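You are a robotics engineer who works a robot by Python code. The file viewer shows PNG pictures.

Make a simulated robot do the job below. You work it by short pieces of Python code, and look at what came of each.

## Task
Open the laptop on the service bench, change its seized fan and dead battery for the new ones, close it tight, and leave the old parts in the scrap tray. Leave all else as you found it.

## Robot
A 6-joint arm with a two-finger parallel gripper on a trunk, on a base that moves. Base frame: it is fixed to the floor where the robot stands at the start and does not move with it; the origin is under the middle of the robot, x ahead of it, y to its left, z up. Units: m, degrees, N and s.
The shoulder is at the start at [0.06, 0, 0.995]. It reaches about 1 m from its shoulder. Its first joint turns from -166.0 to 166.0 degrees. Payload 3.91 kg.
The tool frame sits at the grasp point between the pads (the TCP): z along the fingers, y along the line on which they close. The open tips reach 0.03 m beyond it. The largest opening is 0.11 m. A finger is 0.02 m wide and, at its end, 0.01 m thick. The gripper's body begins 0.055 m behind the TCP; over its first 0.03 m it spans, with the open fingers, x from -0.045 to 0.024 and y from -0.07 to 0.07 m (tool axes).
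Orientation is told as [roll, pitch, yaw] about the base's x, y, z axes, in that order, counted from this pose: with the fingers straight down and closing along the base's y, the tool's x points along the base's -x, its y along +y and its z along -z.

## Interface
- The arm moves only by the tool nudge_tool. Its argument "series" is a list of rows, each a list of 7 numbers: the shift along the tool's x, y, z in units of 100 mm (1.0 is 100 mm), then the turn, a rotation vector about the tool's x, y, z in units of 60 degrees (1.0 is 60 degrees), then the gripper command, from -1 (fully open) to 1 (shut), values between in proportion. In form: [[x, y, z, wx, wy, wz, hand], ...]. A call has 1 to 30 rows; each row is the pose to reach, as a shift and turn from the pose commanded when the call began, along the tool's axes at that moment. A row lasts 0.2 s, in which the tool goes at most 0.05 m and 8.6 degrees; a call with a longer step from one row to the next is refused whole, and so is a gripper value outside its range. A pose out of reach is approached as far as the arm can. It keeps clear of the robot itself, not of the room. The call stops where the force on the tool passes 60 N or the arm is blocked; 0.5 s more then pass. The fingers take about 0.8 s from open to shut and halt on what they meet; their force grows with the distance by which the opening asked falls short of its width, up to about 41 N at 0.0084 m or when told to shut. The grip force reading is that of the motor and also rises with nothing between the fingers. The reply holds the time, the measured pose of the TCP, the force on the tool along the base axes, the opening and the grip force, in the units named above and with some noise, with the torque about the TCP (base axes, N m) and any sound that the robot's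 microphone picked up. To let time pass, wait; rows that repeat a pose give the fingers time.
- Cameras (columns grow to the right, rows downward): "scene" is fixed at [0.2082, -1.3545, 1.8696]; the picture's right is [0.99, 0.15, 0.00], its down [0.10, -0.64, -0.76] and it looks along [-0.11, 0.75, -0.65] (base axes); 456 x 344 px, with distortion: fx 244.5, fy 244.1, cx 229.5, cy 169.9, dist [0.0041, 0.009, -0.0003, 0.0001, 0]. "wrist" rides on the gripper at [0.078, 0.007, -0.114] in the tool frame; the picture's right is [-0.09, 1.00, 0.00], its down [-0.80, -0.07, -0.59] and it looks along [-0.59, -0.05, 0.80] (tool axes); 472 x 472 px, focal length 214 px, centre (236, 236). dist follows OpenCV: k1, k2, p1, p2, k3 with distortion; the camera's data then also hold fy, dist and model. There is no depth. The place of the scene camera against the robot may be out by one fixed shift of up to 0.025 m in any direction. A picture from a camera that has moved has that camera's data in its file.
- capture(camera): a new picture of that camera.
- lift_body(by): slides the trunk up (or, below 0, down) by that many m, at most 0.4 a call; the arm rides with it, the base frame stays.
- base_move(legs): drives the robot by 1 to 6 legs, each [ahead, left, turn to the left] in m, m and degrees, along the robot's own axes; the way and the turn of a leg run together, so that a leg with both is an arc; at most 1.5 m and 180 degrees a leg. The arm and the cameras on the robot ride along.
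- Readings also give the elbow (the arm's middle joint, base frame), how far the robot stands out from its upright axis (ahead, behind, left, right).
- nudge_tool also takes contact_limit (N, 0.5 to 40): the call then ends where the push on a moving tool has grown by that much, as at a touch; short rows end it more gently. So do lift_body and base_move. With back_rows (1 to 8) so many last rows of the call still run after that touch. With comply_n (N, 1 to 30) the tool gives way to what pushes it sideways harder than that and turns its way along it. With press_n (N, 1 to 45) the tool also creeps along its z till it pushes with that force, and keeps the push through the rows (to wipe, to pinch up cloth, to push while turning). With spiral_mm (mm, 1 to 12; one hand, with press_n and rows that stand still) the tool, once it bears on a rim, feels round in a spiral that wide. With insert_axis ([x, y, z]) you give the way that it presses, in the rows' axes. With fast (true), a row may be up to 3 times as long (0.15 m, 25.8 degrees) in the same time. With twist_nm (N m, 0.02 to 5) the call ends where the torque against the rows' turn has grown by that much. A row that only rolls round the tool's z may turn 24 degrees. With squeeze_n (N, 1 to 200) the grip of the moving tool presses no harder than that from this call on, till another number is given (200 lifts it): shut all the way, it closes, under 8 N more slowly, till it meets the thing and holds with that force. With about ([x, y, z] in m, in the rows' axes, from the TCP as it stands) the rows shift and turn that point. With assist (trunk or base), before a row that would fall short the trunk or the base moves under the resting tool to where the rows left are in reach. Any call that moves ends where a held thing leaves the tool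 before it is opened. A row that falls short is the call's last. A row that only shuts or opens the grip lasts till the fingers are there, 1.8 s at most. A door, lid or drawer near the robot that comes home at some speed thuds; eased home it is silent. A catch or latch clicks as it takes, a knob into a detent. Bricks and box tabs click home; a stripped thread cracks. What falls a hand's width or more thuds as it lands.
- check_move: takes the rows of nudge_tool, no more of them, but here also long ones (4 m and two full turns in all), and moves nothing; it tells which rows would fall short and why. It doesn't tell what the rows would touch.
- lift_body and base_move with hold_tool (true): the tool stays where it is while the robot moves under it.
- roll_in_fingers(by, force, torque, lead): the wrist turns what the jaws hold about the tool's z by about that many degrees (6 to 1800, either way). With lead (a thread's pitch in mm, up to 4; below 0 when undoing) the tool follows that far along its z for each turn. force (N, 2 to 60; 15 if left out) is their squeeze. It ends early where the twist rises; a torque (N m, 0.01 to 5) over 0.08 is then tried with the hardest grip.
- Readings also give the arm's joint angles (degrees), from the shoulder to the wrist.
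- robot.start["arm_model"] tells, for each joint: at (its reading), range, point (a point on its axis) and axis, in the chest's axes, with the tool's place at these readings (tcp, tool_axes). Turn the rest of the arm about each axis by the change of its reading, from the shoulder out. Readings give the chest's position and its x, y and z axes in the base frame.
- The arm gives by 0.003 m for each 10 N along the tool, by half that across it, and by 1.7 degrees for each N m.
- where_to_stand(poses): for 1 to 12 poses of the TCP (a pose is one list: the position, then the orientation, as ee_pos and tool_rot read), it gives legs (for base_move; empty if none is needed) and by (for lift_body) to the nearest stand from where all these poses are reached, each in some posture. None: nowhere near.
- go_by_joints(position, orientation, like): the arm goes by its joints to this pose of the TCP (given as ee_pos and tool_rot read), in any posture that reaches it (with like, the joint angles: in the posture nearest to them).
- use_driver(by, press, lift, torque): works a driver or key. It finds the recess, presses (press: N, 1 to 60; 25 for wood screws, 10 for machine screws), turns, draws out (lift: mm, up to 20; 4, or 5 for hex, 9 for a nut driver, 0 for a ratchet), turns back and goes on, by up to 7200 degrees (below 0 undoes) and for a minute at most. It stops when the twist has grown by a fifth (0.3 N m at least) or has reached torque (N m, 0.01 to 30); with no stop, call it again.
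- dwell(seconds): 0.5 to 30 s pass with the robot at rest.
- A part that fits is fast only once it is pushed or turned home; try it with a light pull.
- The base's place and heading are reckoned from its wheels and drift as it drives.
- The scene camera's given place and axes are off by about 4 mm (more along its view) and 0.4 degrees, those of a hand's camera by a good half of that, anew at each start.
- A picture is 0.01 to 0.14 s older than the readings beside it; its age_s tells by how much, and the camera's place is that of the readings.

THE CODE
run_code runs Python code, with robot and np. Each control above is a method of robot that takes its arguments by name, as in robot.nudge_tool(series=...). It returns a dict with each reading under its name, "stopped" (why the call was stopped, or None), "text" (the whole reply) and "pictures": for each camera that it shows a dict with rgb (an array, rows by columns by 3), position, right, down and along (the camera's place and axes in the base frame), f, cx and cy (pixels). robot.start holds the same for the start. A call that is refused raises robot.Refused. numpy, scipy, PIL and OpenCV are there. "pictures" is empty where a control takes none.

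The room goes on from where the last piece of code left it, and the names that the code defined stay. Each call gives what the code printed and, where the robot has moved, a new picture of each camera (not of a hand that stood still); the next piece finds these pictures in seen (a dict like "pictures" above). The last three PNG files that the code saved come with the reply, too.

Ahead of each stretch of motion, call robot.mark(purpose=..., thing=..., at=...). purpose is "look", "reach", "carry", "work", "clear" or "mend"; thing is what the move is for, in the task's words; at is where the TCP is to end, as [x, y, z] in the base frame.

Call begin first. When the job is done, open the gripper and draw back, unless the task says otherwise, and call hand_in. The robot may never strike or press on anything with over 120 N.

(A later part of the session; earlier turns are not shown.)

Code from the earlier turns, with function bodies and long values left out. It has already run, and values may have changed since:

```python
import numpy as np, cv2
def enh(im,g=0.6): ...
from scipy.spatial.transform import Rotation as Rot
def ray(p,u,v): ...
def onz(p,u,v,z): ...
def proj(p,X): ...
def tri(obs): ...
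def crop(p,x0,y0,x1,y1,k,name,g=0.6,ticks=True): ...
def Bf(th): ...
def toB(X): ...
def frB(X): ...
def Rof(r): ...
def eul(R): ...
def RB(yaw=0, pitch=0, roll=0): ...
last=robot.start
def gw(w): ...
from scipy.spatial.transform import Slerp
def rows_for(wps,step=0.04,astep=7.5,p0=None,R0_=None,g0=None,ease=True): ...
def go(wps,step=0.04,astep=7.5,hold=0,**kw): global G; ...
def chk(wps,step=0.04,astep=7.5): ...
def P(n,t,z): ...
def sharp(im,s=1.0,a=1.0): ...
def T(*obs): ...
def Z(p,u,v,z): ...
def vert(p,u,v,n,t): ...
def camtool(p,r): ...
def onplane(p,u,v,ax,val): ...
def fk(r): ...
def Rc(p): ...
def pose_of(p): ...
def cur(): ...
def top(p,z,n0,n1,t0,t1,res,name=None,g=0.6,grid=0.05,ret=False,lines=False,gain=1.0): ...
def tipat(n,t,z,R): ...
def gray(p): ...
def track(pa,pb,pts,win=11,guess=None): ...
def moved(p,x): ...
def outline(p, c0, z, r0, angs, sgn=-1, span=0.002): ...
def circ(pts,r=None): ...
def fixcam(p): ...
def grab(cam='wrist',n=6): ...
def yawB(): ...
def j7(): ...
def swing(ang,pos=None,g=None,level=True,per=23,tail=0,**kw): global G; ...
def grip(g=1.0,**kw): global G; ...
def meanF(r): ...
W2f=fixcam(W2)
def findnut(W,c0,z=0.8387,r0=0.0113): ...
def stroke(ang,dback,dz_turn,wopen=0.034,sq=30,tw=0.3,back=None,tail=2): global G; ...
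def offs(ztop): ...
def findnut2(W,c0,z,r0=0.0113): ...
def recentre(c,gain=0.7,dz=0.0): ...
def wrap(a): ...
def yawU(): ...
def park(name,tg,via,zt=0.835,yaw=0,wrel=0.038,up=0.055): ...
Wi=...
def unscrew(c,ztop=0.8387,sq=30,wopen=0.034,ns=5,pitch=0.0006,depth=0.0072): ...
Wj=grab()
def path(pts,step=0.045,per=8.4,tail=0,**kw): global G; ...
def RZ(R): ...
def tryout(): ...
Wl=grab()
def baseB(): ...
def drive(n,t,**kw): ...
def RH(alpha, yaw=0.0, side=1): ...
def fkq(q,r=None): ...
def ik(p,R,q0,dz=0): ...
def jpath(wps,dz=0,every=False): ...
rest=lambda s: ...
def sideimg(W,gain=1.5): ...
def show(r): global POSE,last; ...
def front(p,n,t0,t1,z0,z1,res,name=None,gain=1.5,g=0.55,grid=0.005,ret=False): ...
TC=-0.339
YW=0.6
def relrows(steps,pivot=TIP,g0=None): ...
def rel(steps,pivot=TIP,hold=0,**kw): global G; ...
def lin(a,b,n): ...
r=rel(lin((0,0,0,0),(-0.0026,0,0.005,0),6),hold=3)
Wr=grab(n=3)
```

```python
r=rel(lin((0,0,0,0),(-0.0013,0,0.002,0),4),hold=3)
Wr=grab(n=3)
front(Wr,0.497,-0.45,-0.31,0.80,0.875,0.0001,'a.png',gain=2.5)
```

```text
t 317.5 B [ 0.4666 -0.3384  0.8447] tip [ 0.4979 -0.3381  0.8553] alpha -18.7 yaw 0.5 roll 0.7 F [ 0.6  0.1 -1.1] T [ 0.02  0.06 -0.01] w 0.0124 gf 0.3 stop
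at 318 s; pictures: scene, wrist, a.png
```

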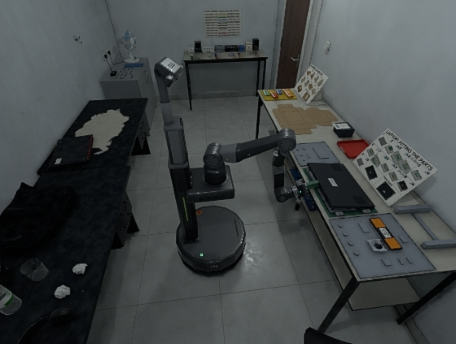

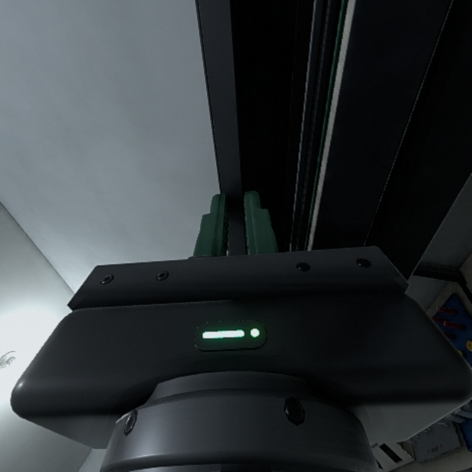

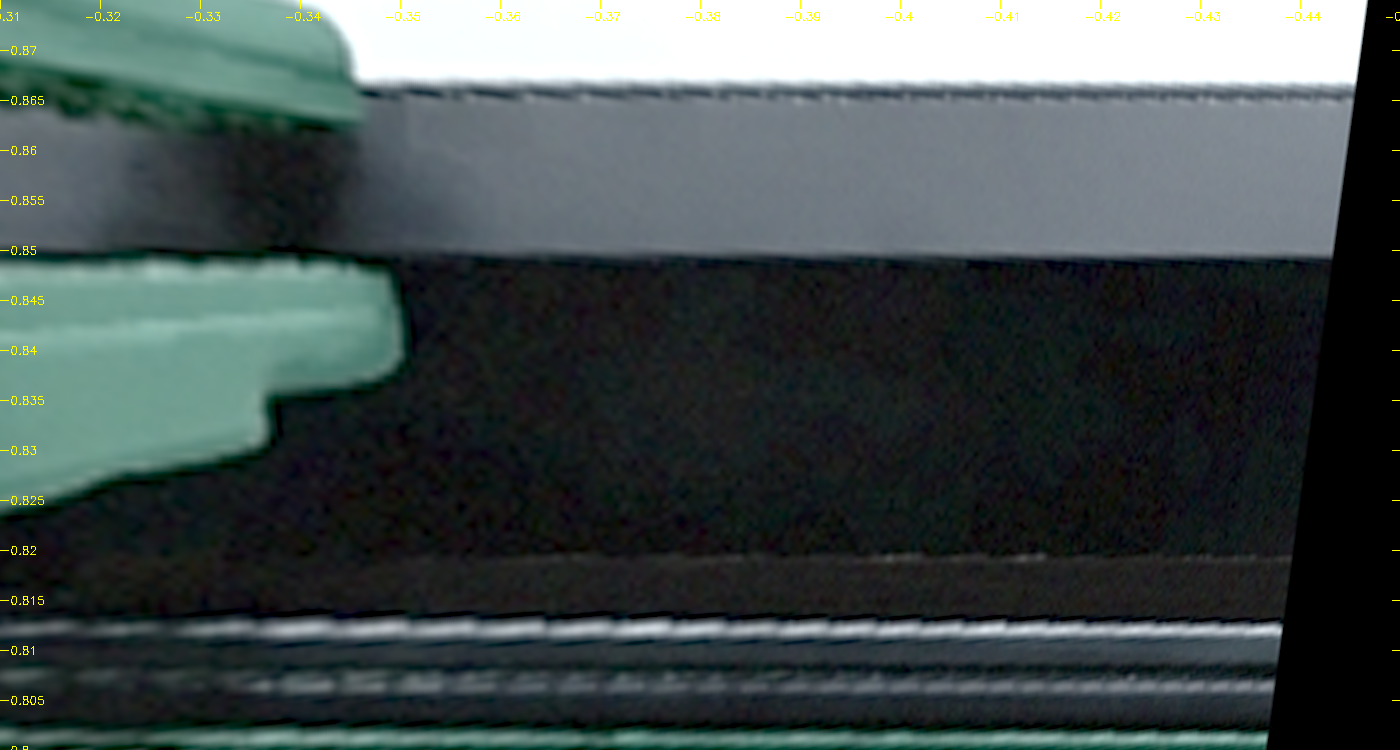

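```python
robot.mark(purpose='reach',thing='laptop cover',at=list(P(0.492,TC,0.853)))
r=rel([(0.0003,0,0.0004,0,gw(0.019)),(0.0006,0,0.0008,0,gw(0.027)),(0.0009,0,0.001,0),(0.001,0,0.0012,0)],hold=1)
p0,R0c=cur(); w=r['grip_width']
Wr=grab(n=3); front(Wr,0.497,-0.45,-0.31,0.80,0.875,0.0001,'a.png',gain=2.5)
if meanF(r)[2]<-0.5 and w>0.024:
    S=p0+R0c@np.array([0,w/2,0.023]); print(toB(S))
    Re=RH(8.0,YW,-1); rv=Rot.from_matrix(R0c.T@Re).as_rotvec(); wps=[]
    for i in range(1,9):
        Ri=R0c@Rot.from_rotvec(rv*(i/8)**1.5).as_matrix()
        wps.append((S-Ri@np.array([0,w/2,0.023-0.020*min(1,i/6)]),Ri))
    r=go(wps,hold=2,contact_limit=8)
    Wr=grab(n=3); front(Wr,0.497,-0.45,-0.31,0.80,0.875,0.0001,'b.png',gain=2.5)
```

```text
t 319.4 B [ 0.4692 -0.3384  0.8459] tip [ 0.5004 -0.3381  0.8566] alpha -18.9 yaw 0.7 roll 0.8 F [ 0.6 -0.1 -1.3] T [-0.02  0.02 -0.01] w 0.0267 gf 1.1 stop 
[ 0.49526201 -0.33834409  0.84072609]
t 321.6 B [ 0.4937 -0.338   0.855 ] tip [ 0.5264 -0.3377  0.8504] alpha 8.0 yaw 0.5 roll 0.0 F [ 0.2  0.1 -1.6] T [-0.01  0.   -0.02] w 0.0267 gf 0.5 stop
at 322 s; pictures: scene, wrist, a.png, b.png
```

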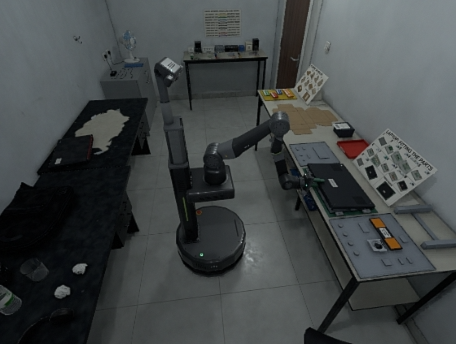

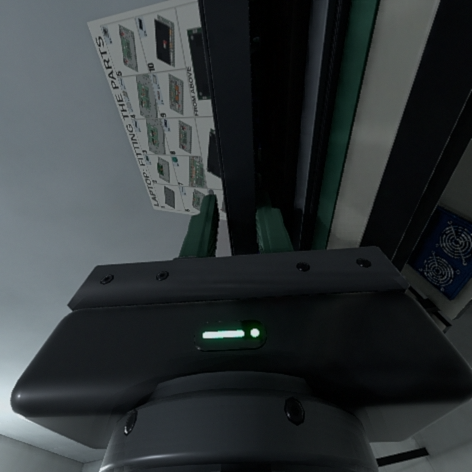

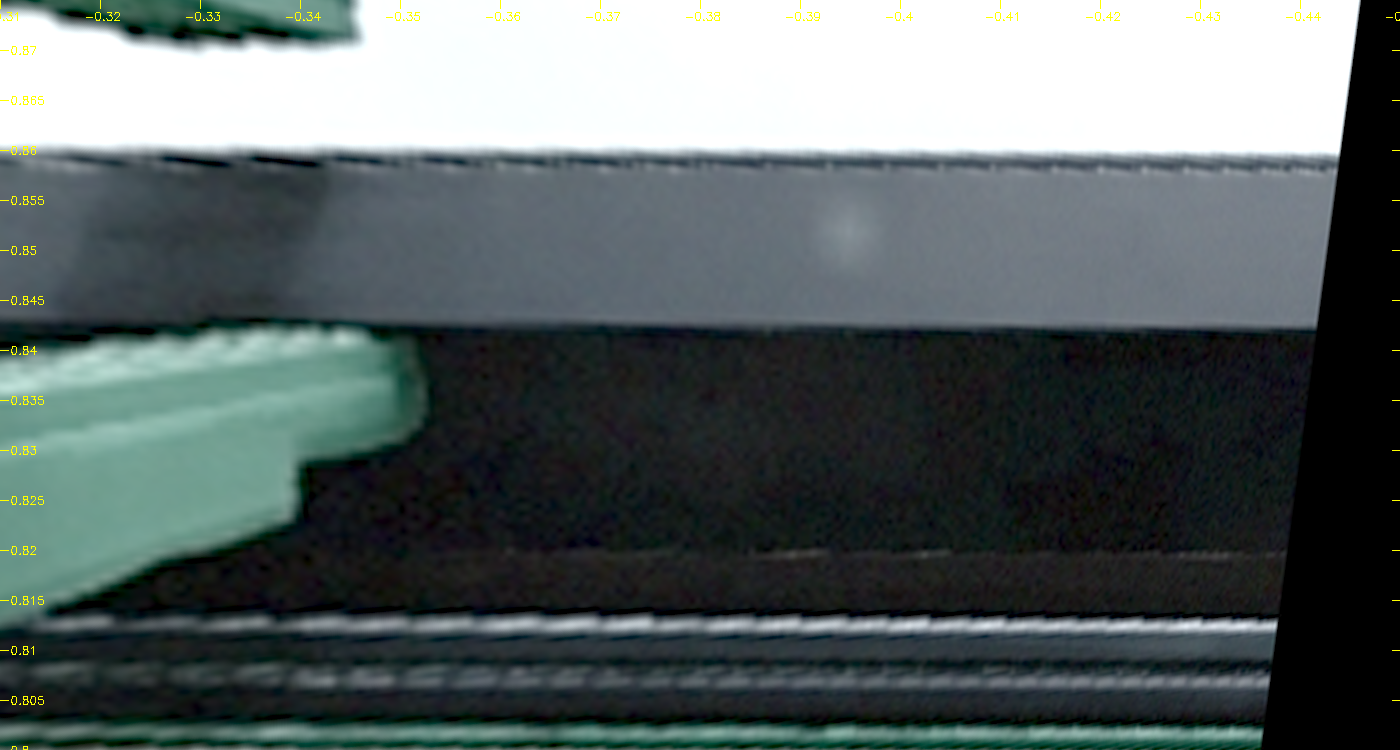

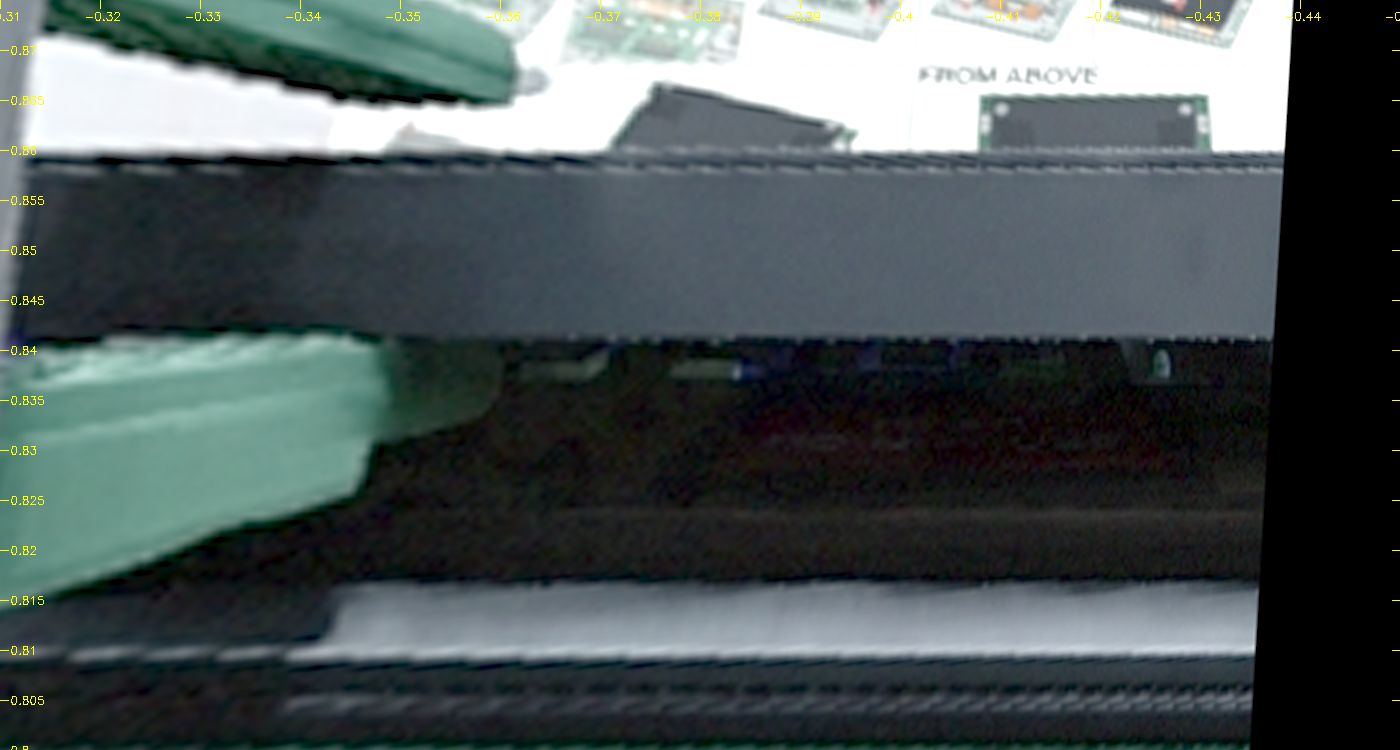

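```python
r=grip(1.0,squeeze_n=200)
Wg0=grab(n=4); PG0=cur()
robot.mark(purpose='carry',thing='laptop cover',at=list(P(0.494,TC,0.89)))
r=rel(lin((0,0,0,0),(0,0,0.018,0),6),hold=3,contact_limit=10)
Wg1=grab(n=4)
crop(np.hstack([sideimg(W,2.0)[170:330,200:472] for W in (Wg0,Wg1)]),0,0,544,160,2.8,'a.png',g=0.55,ticks=False)
crop(grab('scene',8),290,140,400,230,10,'b.png')
```

```text
t 322.4 B [ 0.4936 -0.3385  0.855 ] tip [ 0.5263 -0.3382  0.8504] alpha 7.9 yaw 0.6 roll -0.1 F [-0.   0.4 -0.6] T [ 0.05 -0.08  0.02] w 0.019 gf 41.2 stop 
t 324.5 B [ 0.4939 -0.3384  0.8733] tip [ 0.5265 -0.3381  0.8688] alpha 7.8 yaw 0.5 roll 0.1 F [ 0.1  0.  -2.3] T [-0.    0.32 -0.02] w 0.0189 gf 40.7 stop
at 325 s; pictures: scene, wrist, a.png, b.png
```

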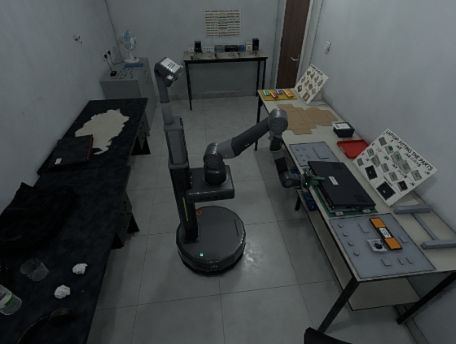

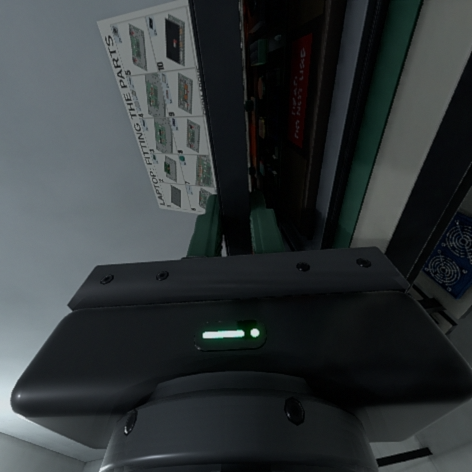

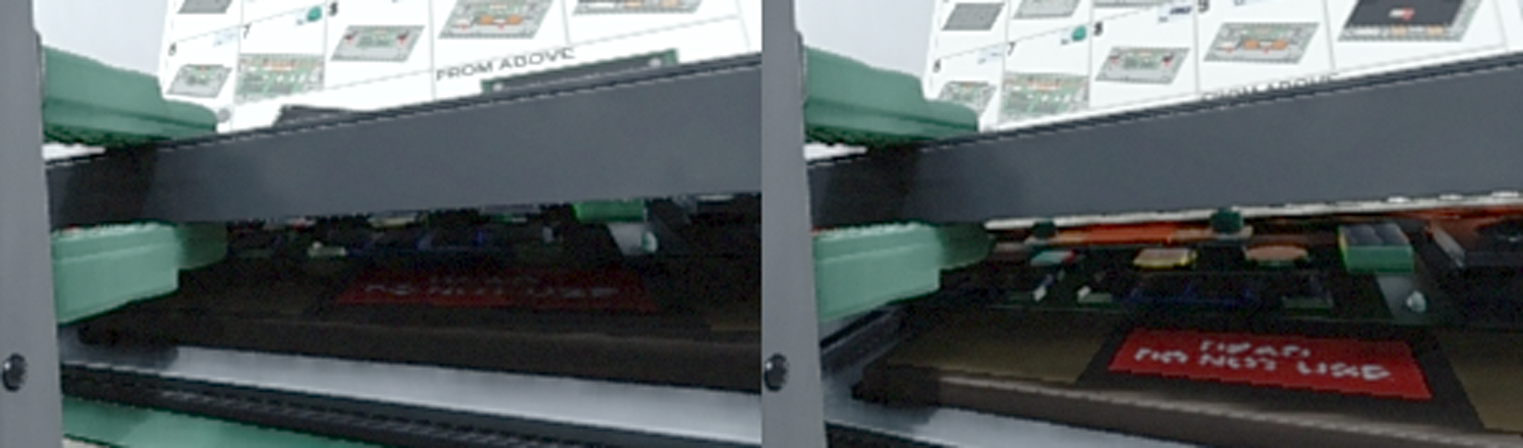

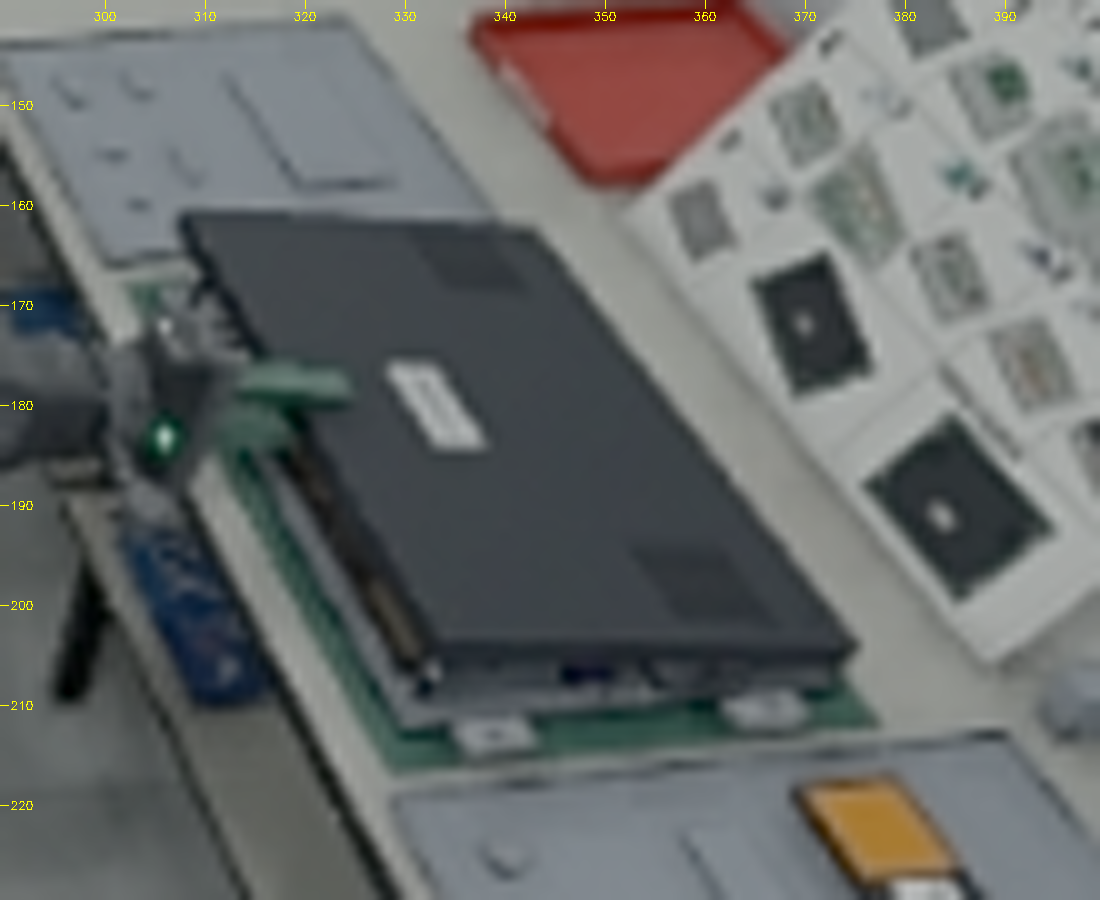

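```python
R=RH(0,YW,-1)
r=go([(P(0.494,TC,0.885),RH(5,YW,-1),None,0.008),(P(0.494,TC,0.905),R,None,0.008)],astep=1.5,hold=2)
Wg2=grab(n=6)
crop(sideimg(Wg2,2.0),200,170,472,400,5,'a.png',g=0.55)
T((Wi,87.5,101),(Wj,118,195.5)); T((Wi,62,171),(Wj,133,247)); T((Wi,193,95.5),(Wj,168.5,140.5))
top(Wl,0.807,0.44,0.66,-0.18,0.06,0.0002,'b.png',grid=0.02,gain=1.5)
top(W2f,0.807,0.55,1.1,-0.2,0.35,0.0005,'c.png',grid=0.05,gain=1.5)
```

```text
t 326.2 B [ 0.492  -0.3385  0.9051] tip [ 0.525  -0.3382  0.905 ] alpha 0.2 yaw 0.5 roll 0.2 F [ 0.2 -0.1 -2.7] T [ 0.02  0.31 -0.02] w 0.0187 gf 41.2 stop 
[ 0.7109 -0.0562  0.8093] [[np.float64(0.1), np.float64(-1.0)], [np.float64(0.4), np.float64(0.6)]]
[ 0.6531 -0.0612  0.8219] [[np.float64(0.3), np.float64(-0.8)], [np.float64(0.1), np.float64(0.6)]]
[ 0.7617 -0.1123  0.7955] [[np.float64(0.3), np.float64(-1.6)], [np.float64(0.6), np.float64(1.2)]]
at 326 s; pictures: scene, wrist, a.png, b.png, c.png
```

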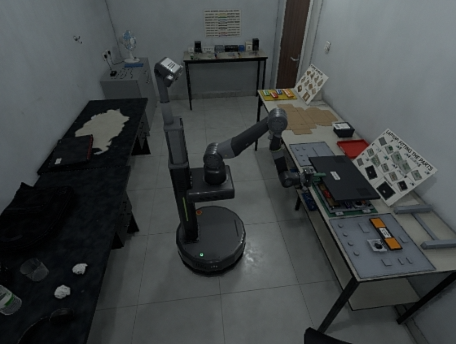

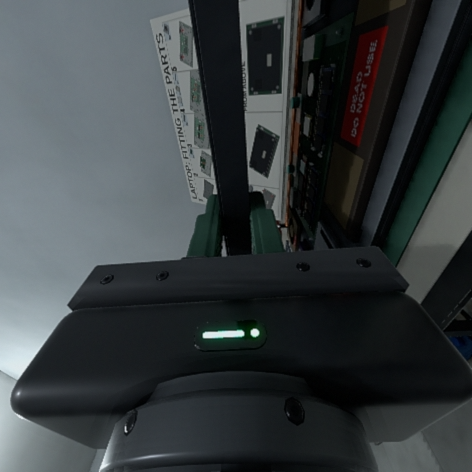

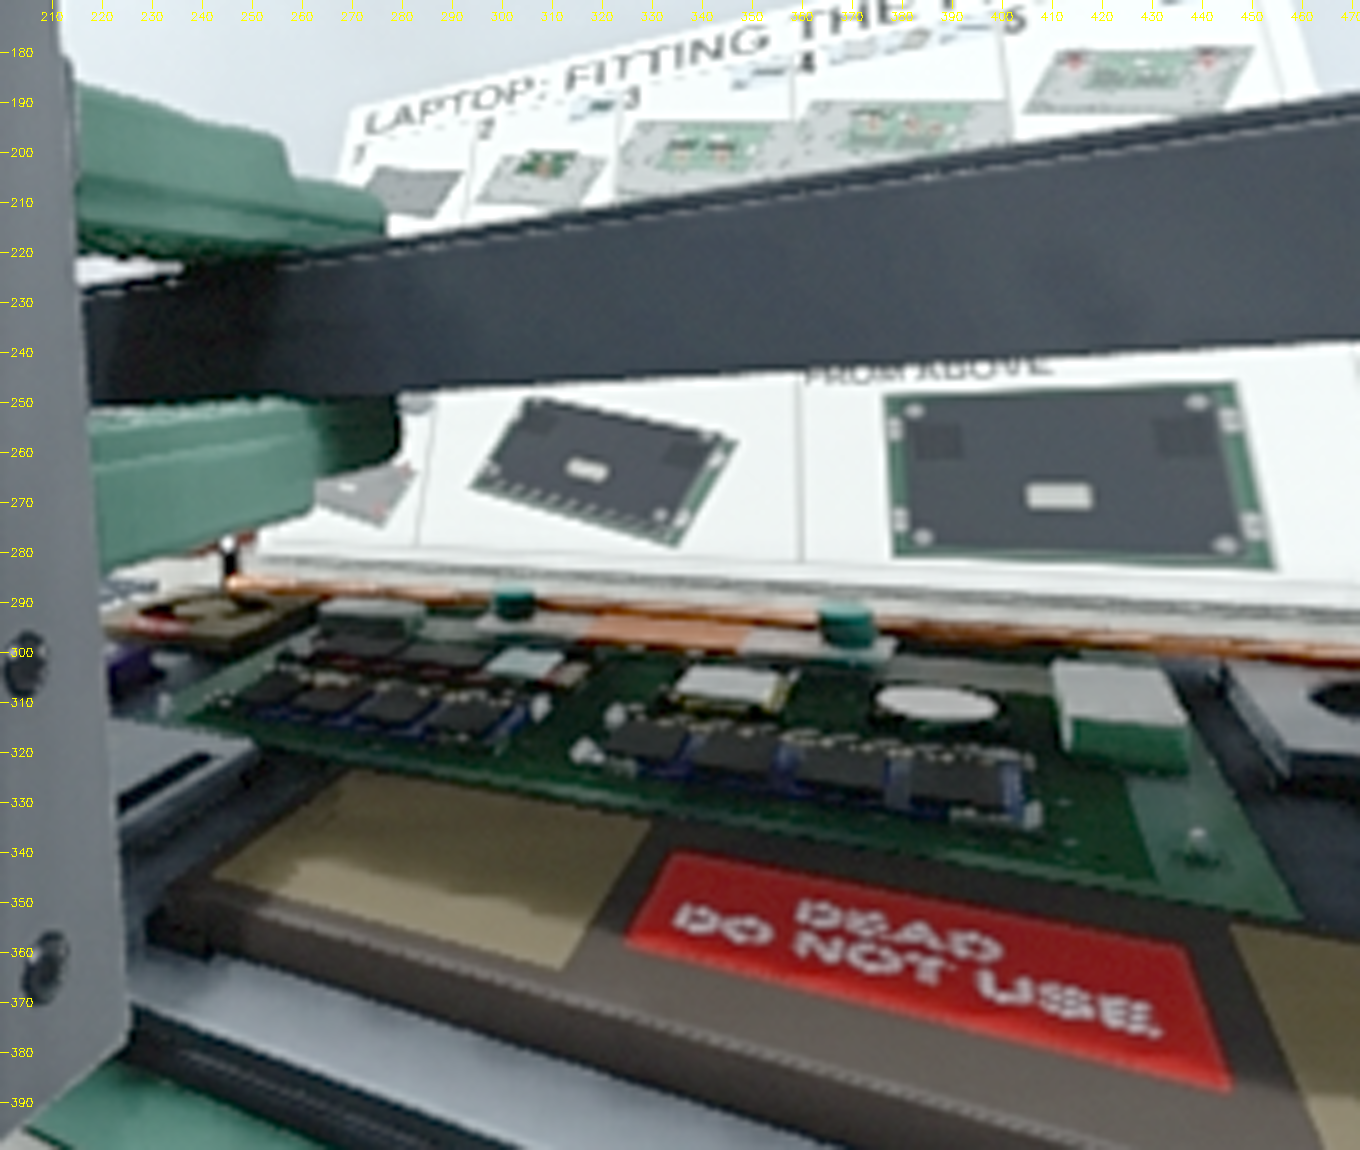

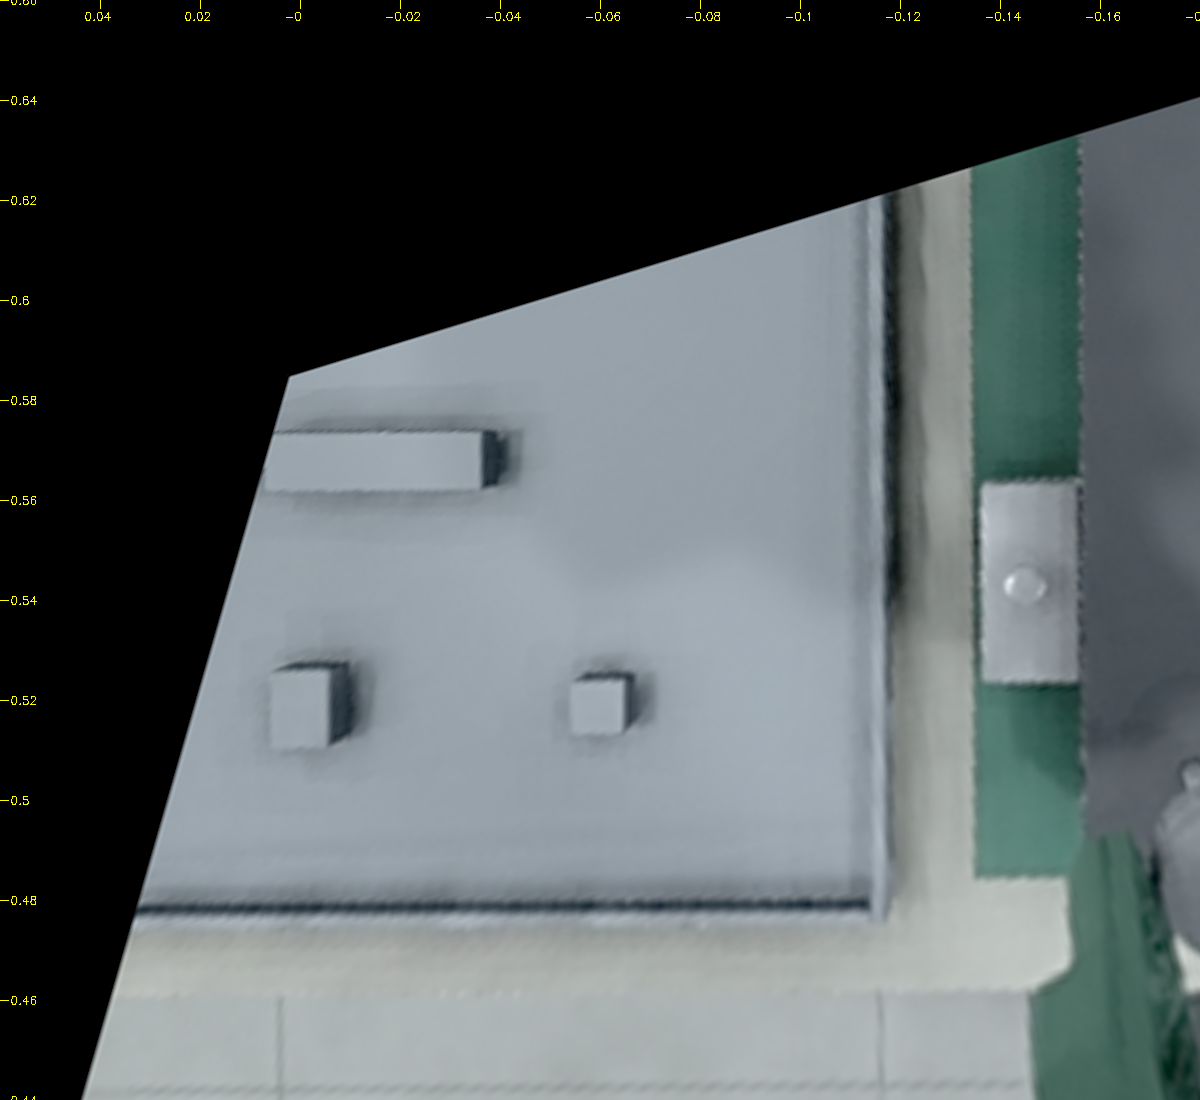

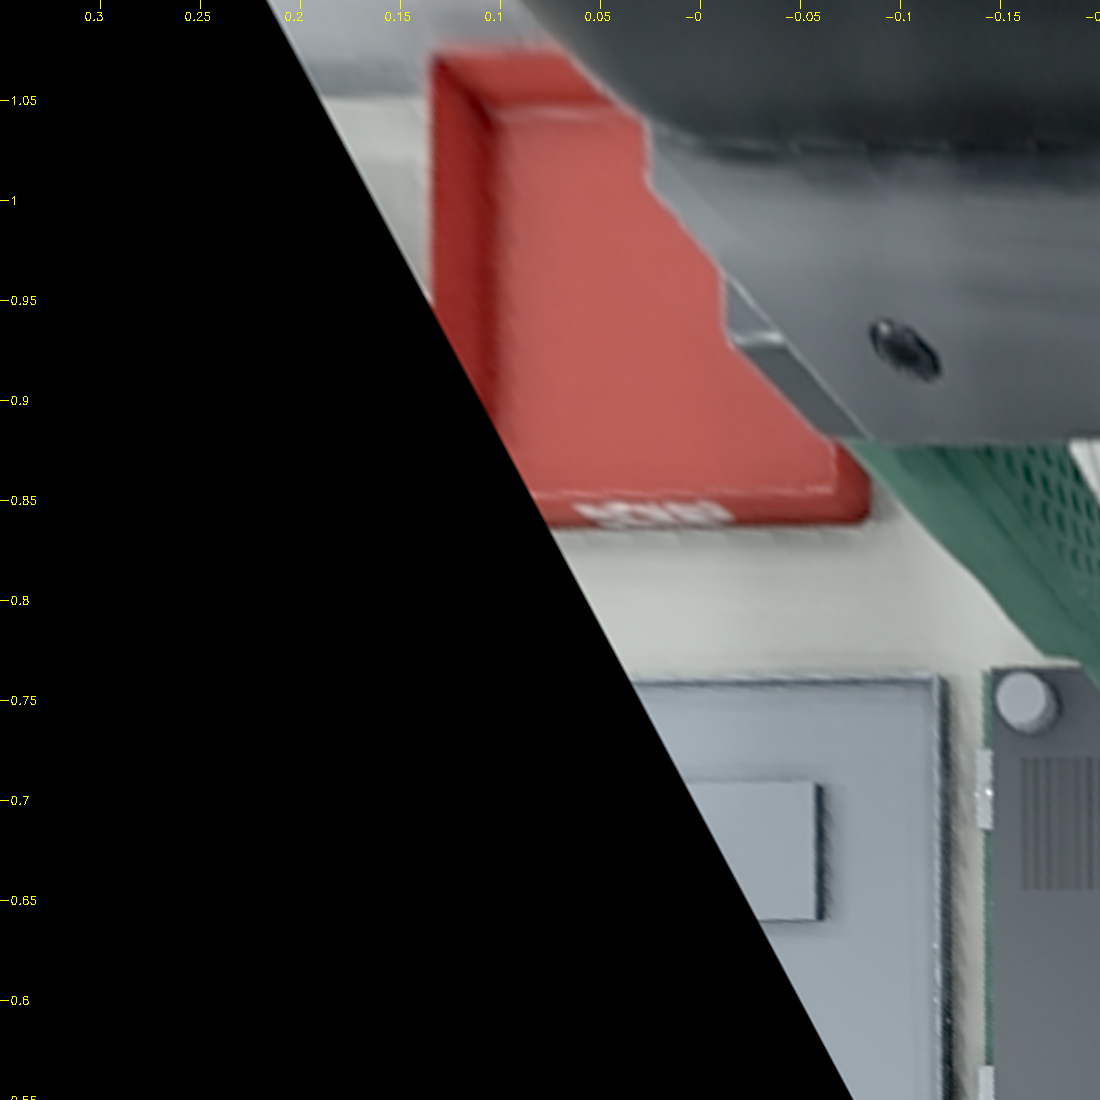

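```python
def smooth(pts,n):
    # pts: list of (pos,R); eased path through them with n rows
    L=np.r_[0,np.cumsum([np.linalg.norm(b[0]-a[0]) for a,b in zip(pts,pts[1:])])]
    from scipy.interpolate import PchipInterpolator
    f=PchipInterpolator(L,np.array([p[0] for p in pts])); sl=Slerp(L,Rot.from_matrix([p[1] for p in pts]))
    s=(0.5-0.5*np.cos(np.pi*np.arange(1,n+1)/n))*0.6+0.4*np.arange(1,n+1)/n
    return [(f(x*L[-1]),sl(min(x*L[-1],L[-1])).as_matrix()) for x in s]
Rp=RH(-2.5,YW,-1)
robot.mark(purpose='carry',thing='laptop cover',at=list(P(0.417,0.075,0.8075)))
wps=smooth([cur(),(P(0.43,0.0,0.895),RH(-1,YW,-1)),(P(0.417,0.075,0.85),Rp),(P(0.417,0.075,0.828),Rp)],20)
chk(wps,step=0.05)
r=go(wps,step=0.05,hold=2)
Wg3=grab(n=4)
crop(sideimg(Wg3,2.0),200,170,472,400,5,'a.png',g=0.55)
crop(grab('scene',8),260,110,380,200,10,'b.png')
```

```text
20 every row is in reach
t 331.4 B [0.4193 0.0754 0.8291] tip [0.4523 0.0758 0.8306] alpha -2.6 yaw 0.6 roll -0.2 F [-0.  -0.  -2.5] T [-0.01  0.31 -0.01] w 0.0187 gf 41.2 stop
at 331 s; pictures: scene, wrist, a.png, b.png
```

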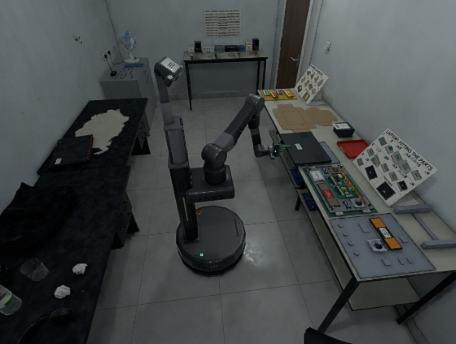

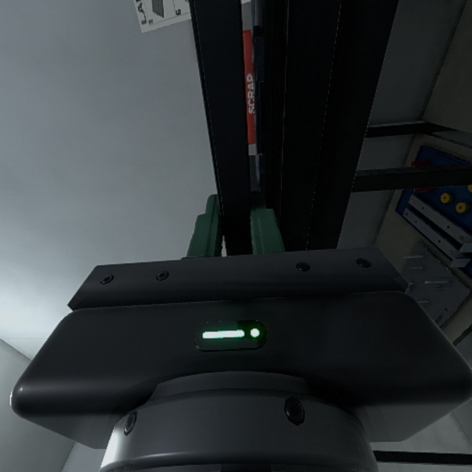

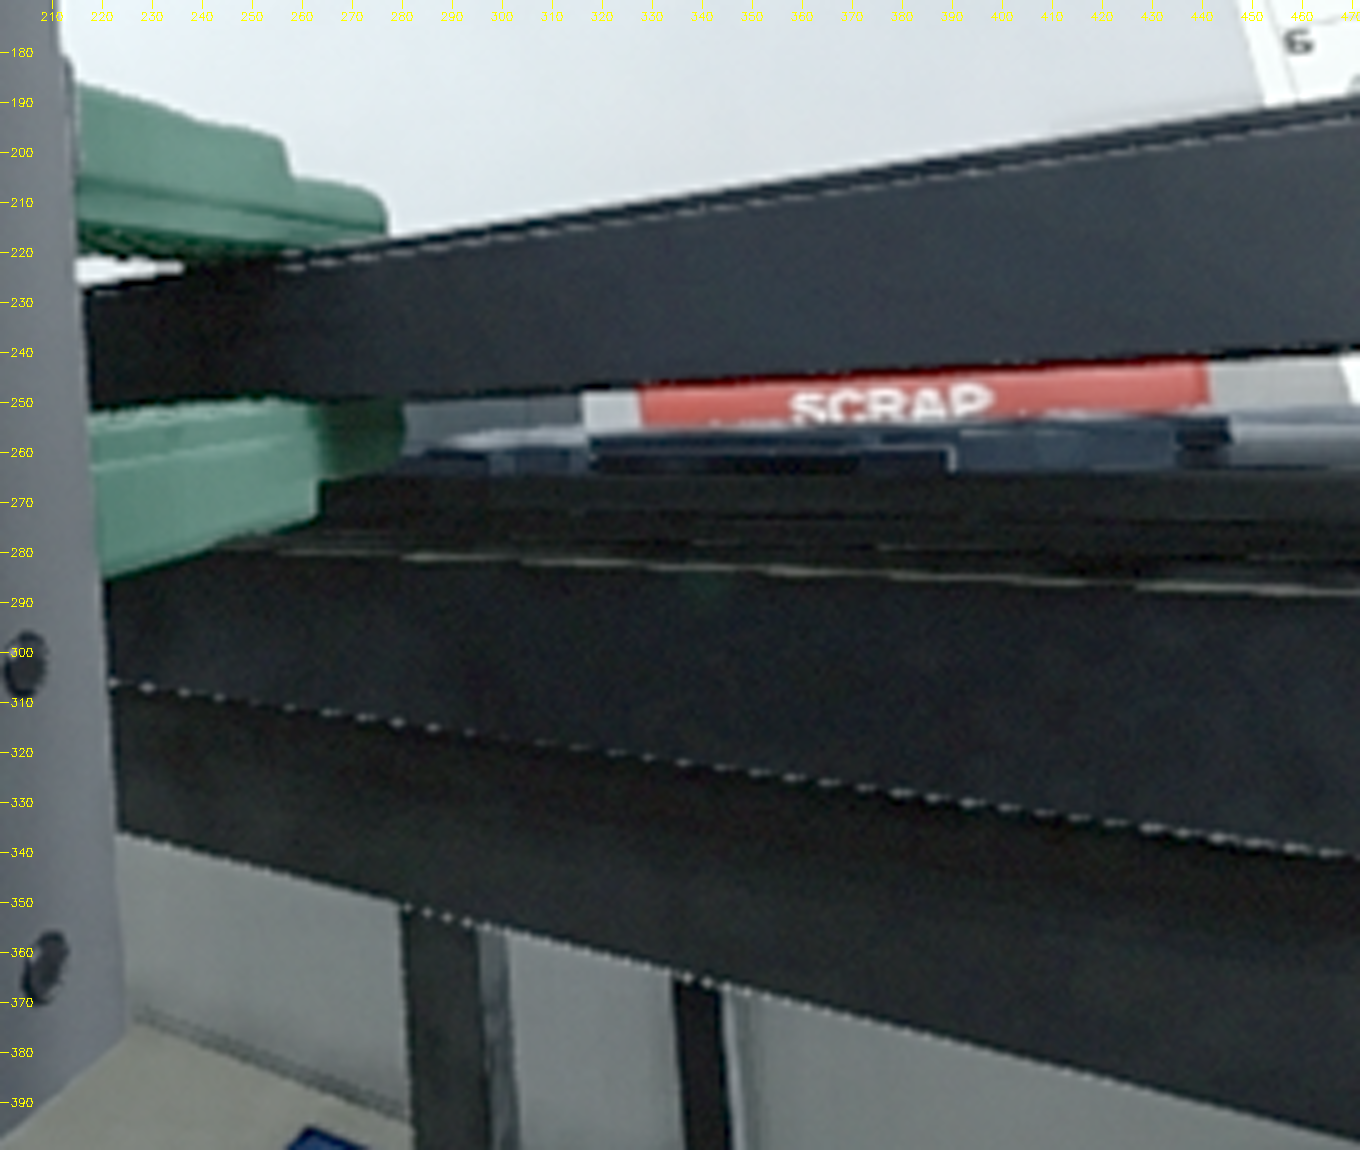

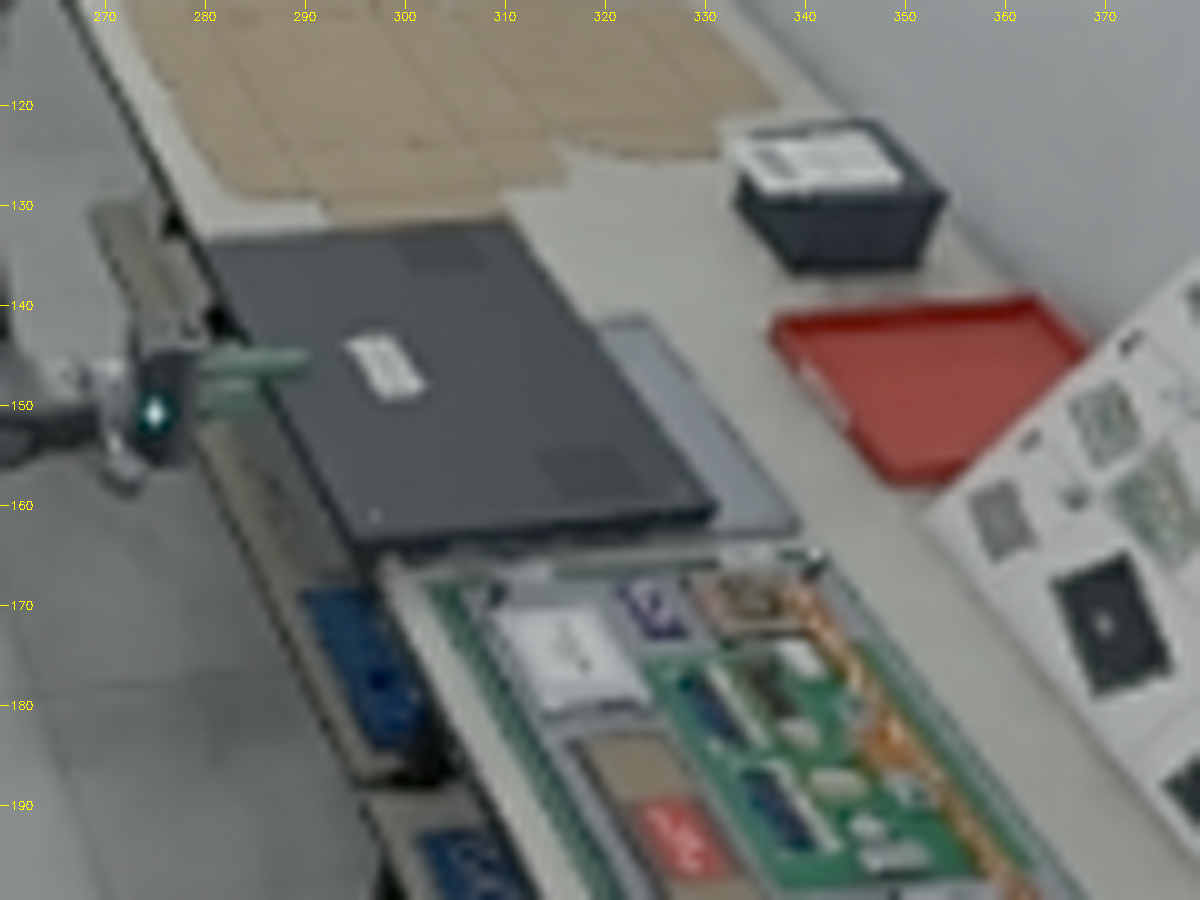

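```python
r=rel([(-0.002,0,-0.006,0),(-0.003,0,-0.012,0)]+lin((-0.003,0,-0.012,0),(-0.003,0,-0.027,0),8),contact_limit=3.5)
Wg4=grab(n=4)
crop(sideimg(Wg4,3.0),200,170,472,400,5,'a.png',g=0.5)
```

```text
t 332.9 B [0.4162 0.0754 0.8161] tip [0.4491 0.0757 0.8178] alpha -3.0 yaw 0.6 roll 0.0 F [ 0.8 -0.8  1.5] T [0.03 0.07 0.  ] w 0.0187 gf 41.0 stop stopped in row 4: the force on the tool changed by as much a
at 333 s; pictures: scene, wrist, a.png
```

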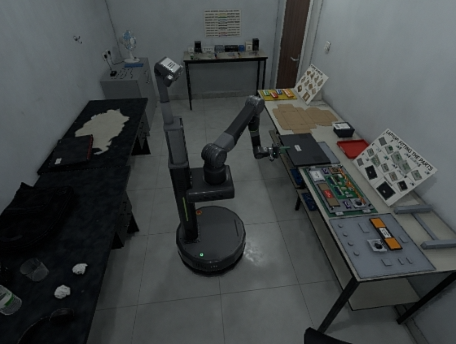

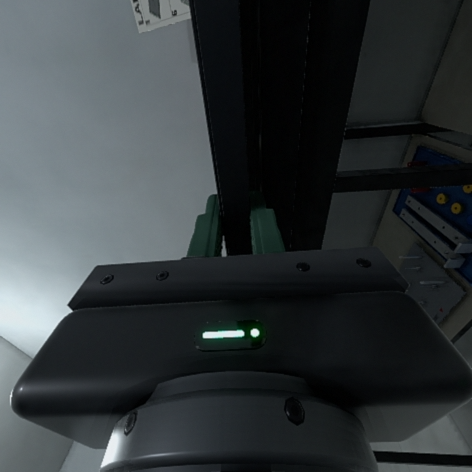

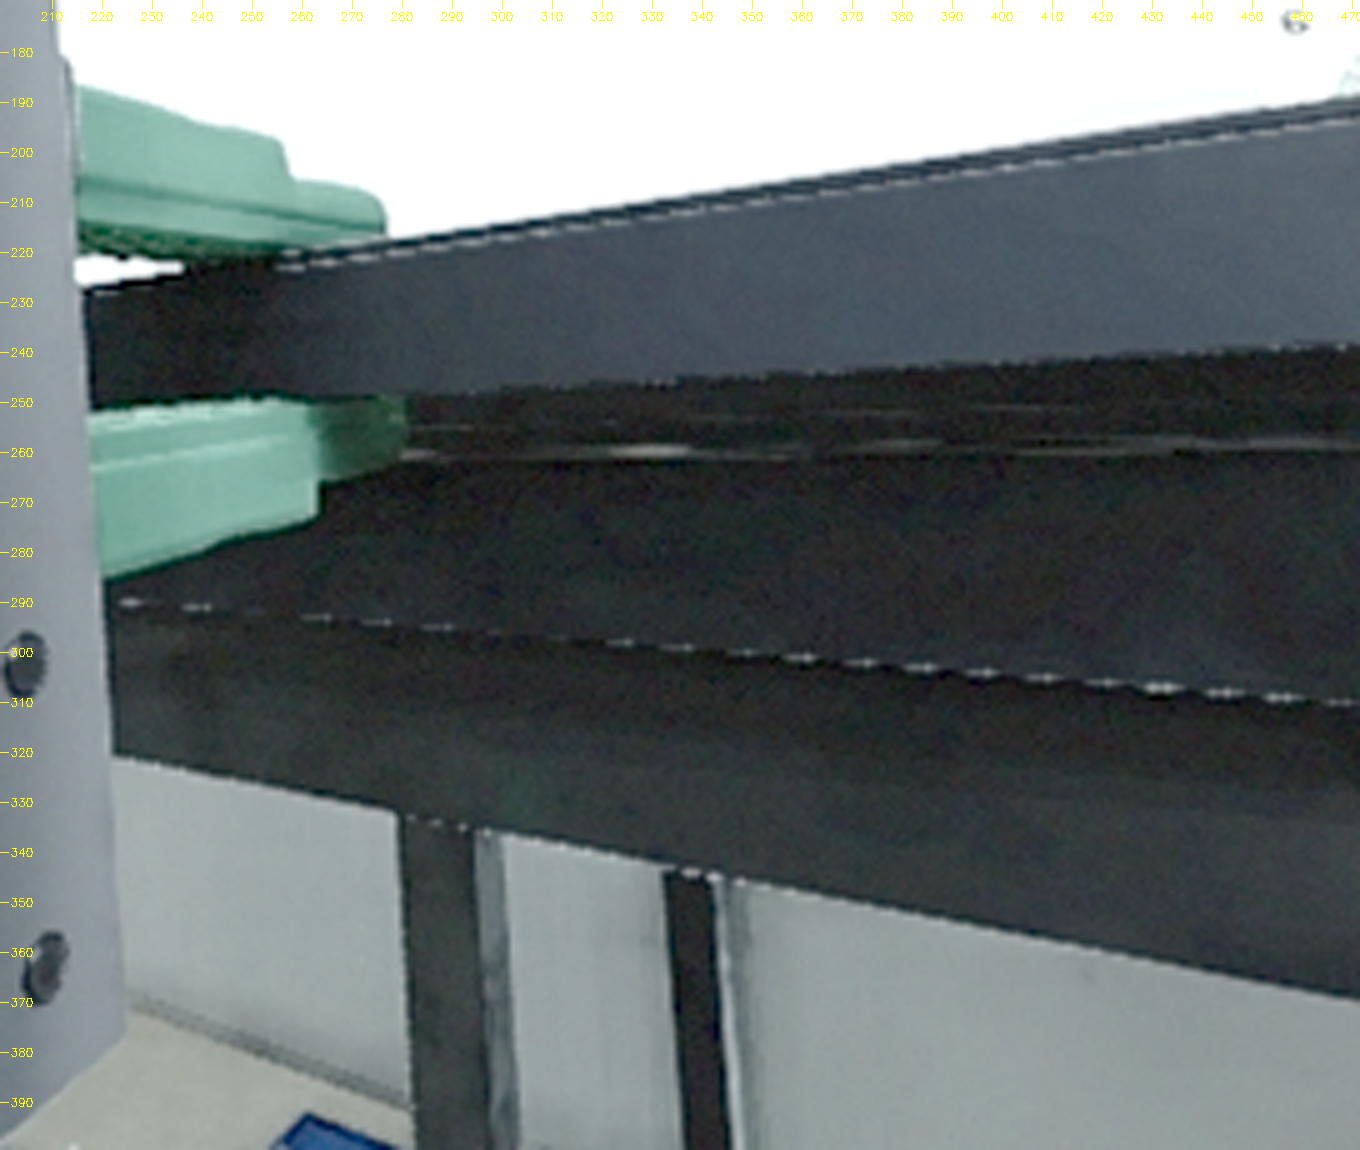

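```python
def sv(x,y): return (y,471-x)   # side image (x,y) -> raw (u,v)
for W,pts in ((Wg3,[(285,280.5),(380,284.5),(460,288)]),(Wg4,[(285,260.8),(380,260),(460,258.7)])):
    print(np.round(toB(W['position']),4),[np.round(Z(W,*sv(*q),0.7993),4).tolist() for q in pts])
for W,pts in ((Wg3,[(285,313),(380,328),(460,340)]),(Wg4,[(285,295),(380,303),(460,309.5)])):
    print([np.round(Z(W,*sv(*q),0.7743),4).tolist() for q in pts])
for a,b in (((380,284.5),(380,260)),((380,328),(380,303))):
    A=[];bb=[]
    for W,q in ((Wg3,a),(Wg4,b)):
        u,v=sv(*q); d=toB(ray(W,u+.5,v+.5)); o=toB(W['position']); A.append([d[2],-d[0]]); bb.append(d[2]*o[0]-d[0]*o[2])
    print(np.linalg.solve(A,bb))
print(robot.dwell(seconds=0.5)['text'])
```

```text
[ 0.3083 -0.0021  0.8173] [[0.4384, 0.0578, 0.7993], [0.4371, 0.0068, 0.7993], [0.4361, -0.0209, 0.7993]]
[ 0.3053 -0.0022  0.8036] [[0.4289, 0.0539, 0.7993], [0.4184, 0.0046, 0.7993], [0.4192, -0.02, 0.7993]]
[[0.4534, 0.0664, 0.7743], [0.4497, 0.0097, 0.7743], [0.4486, -0.0205, 0.7743]]
[[0.4502, 0.0651, 0.7743], [0.4506, 0.0086, 0.7743], [0.4513, -0.0228, 0.7743]]
[0.44414598 0.79832188]
[0.44789918 0.77484092]
time_s: 333.4
ee_pos: [0.3827, 0.1872, 0.8191]
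tool_rot: [-93.0, 0.0, 106.3]
contact_force: [1.1, -0.3, 0.1]
mean force: [0.85, -0.17, 0.44]
ft_torque: [0.04, 0.06, -0.01]
grip_width: 0.0187
gripper_force: 41.1
joint angles: [-40.7, 71.3, 0.0, 91.1, 42.8, -80.1, -101.8]
elbow: [0.1375, 0.1345, 1.1806]
trunk travel left (down, up): [-0.41, 0.13]
robot x, y, heading: [-0.1289, -0.2174, 17.5]
stands out: [0.639, 0.28, 0.341, 0.28]
chest position: [-0.1258, -0.2131, 0.9943]
chest axes: [[0.953, 0.3029, -0.0012], [-0.3029, 0.953, -0.0012], [0.0008, 0.0015, 1.0]]
at 333 s; pictures: scene, wrist
```

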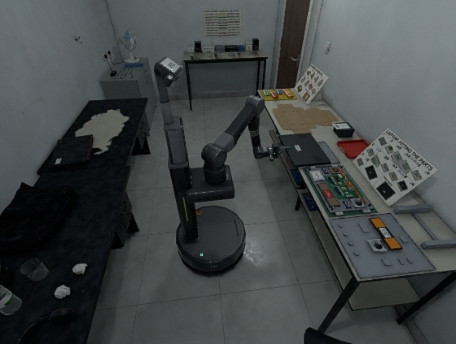

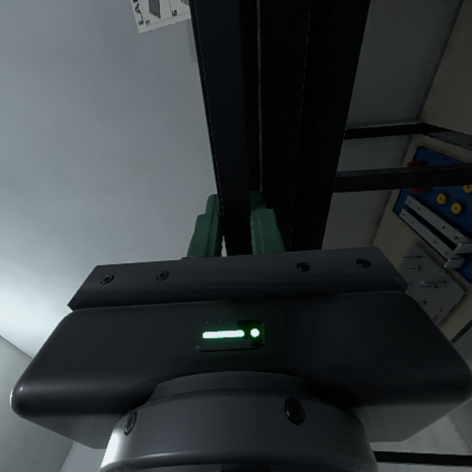

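```python
r=rel([(-0.002,0,0.002,0),(-0.006,0,0.0025,0),(-0.009,0,0.002,0)]+lin((-0.009,0,0.002,0),(-0.009,0,-0.013,0),8),contact_limit=3.5)
r=show(robot.dwell(seconds=0.5))
Wg5=grab(n=4)
crop(sideimg(Wg5,3.0),200,170,472,400,5,'a.png',g=0.5)
```

```text
t 336.2 B [0.4083 0.0751 0.8054] tip [0.4412 0.0754 0.8075] alpha -3.6 yaw 0.5 roll 0.0 F [-0.5  1.1  0.8] T [ 0.06 -0.37 -0.06] w 0.019 gf 41.4 stop stopped in row 11: the force on the tool changed by as much 
t 336.7 B [0.4081 0.0751 0.8057] tip [0.441  0.0754 0.8077] alpha -3.5 yaw 0.5 roll 0.0 F [ 0.6  0.2 -0. ] T [ 0.02 -0.26 -0.01] w 0.019 gf 40.9 stop
at 337 s; pictures: scene, wrist, a.png
```

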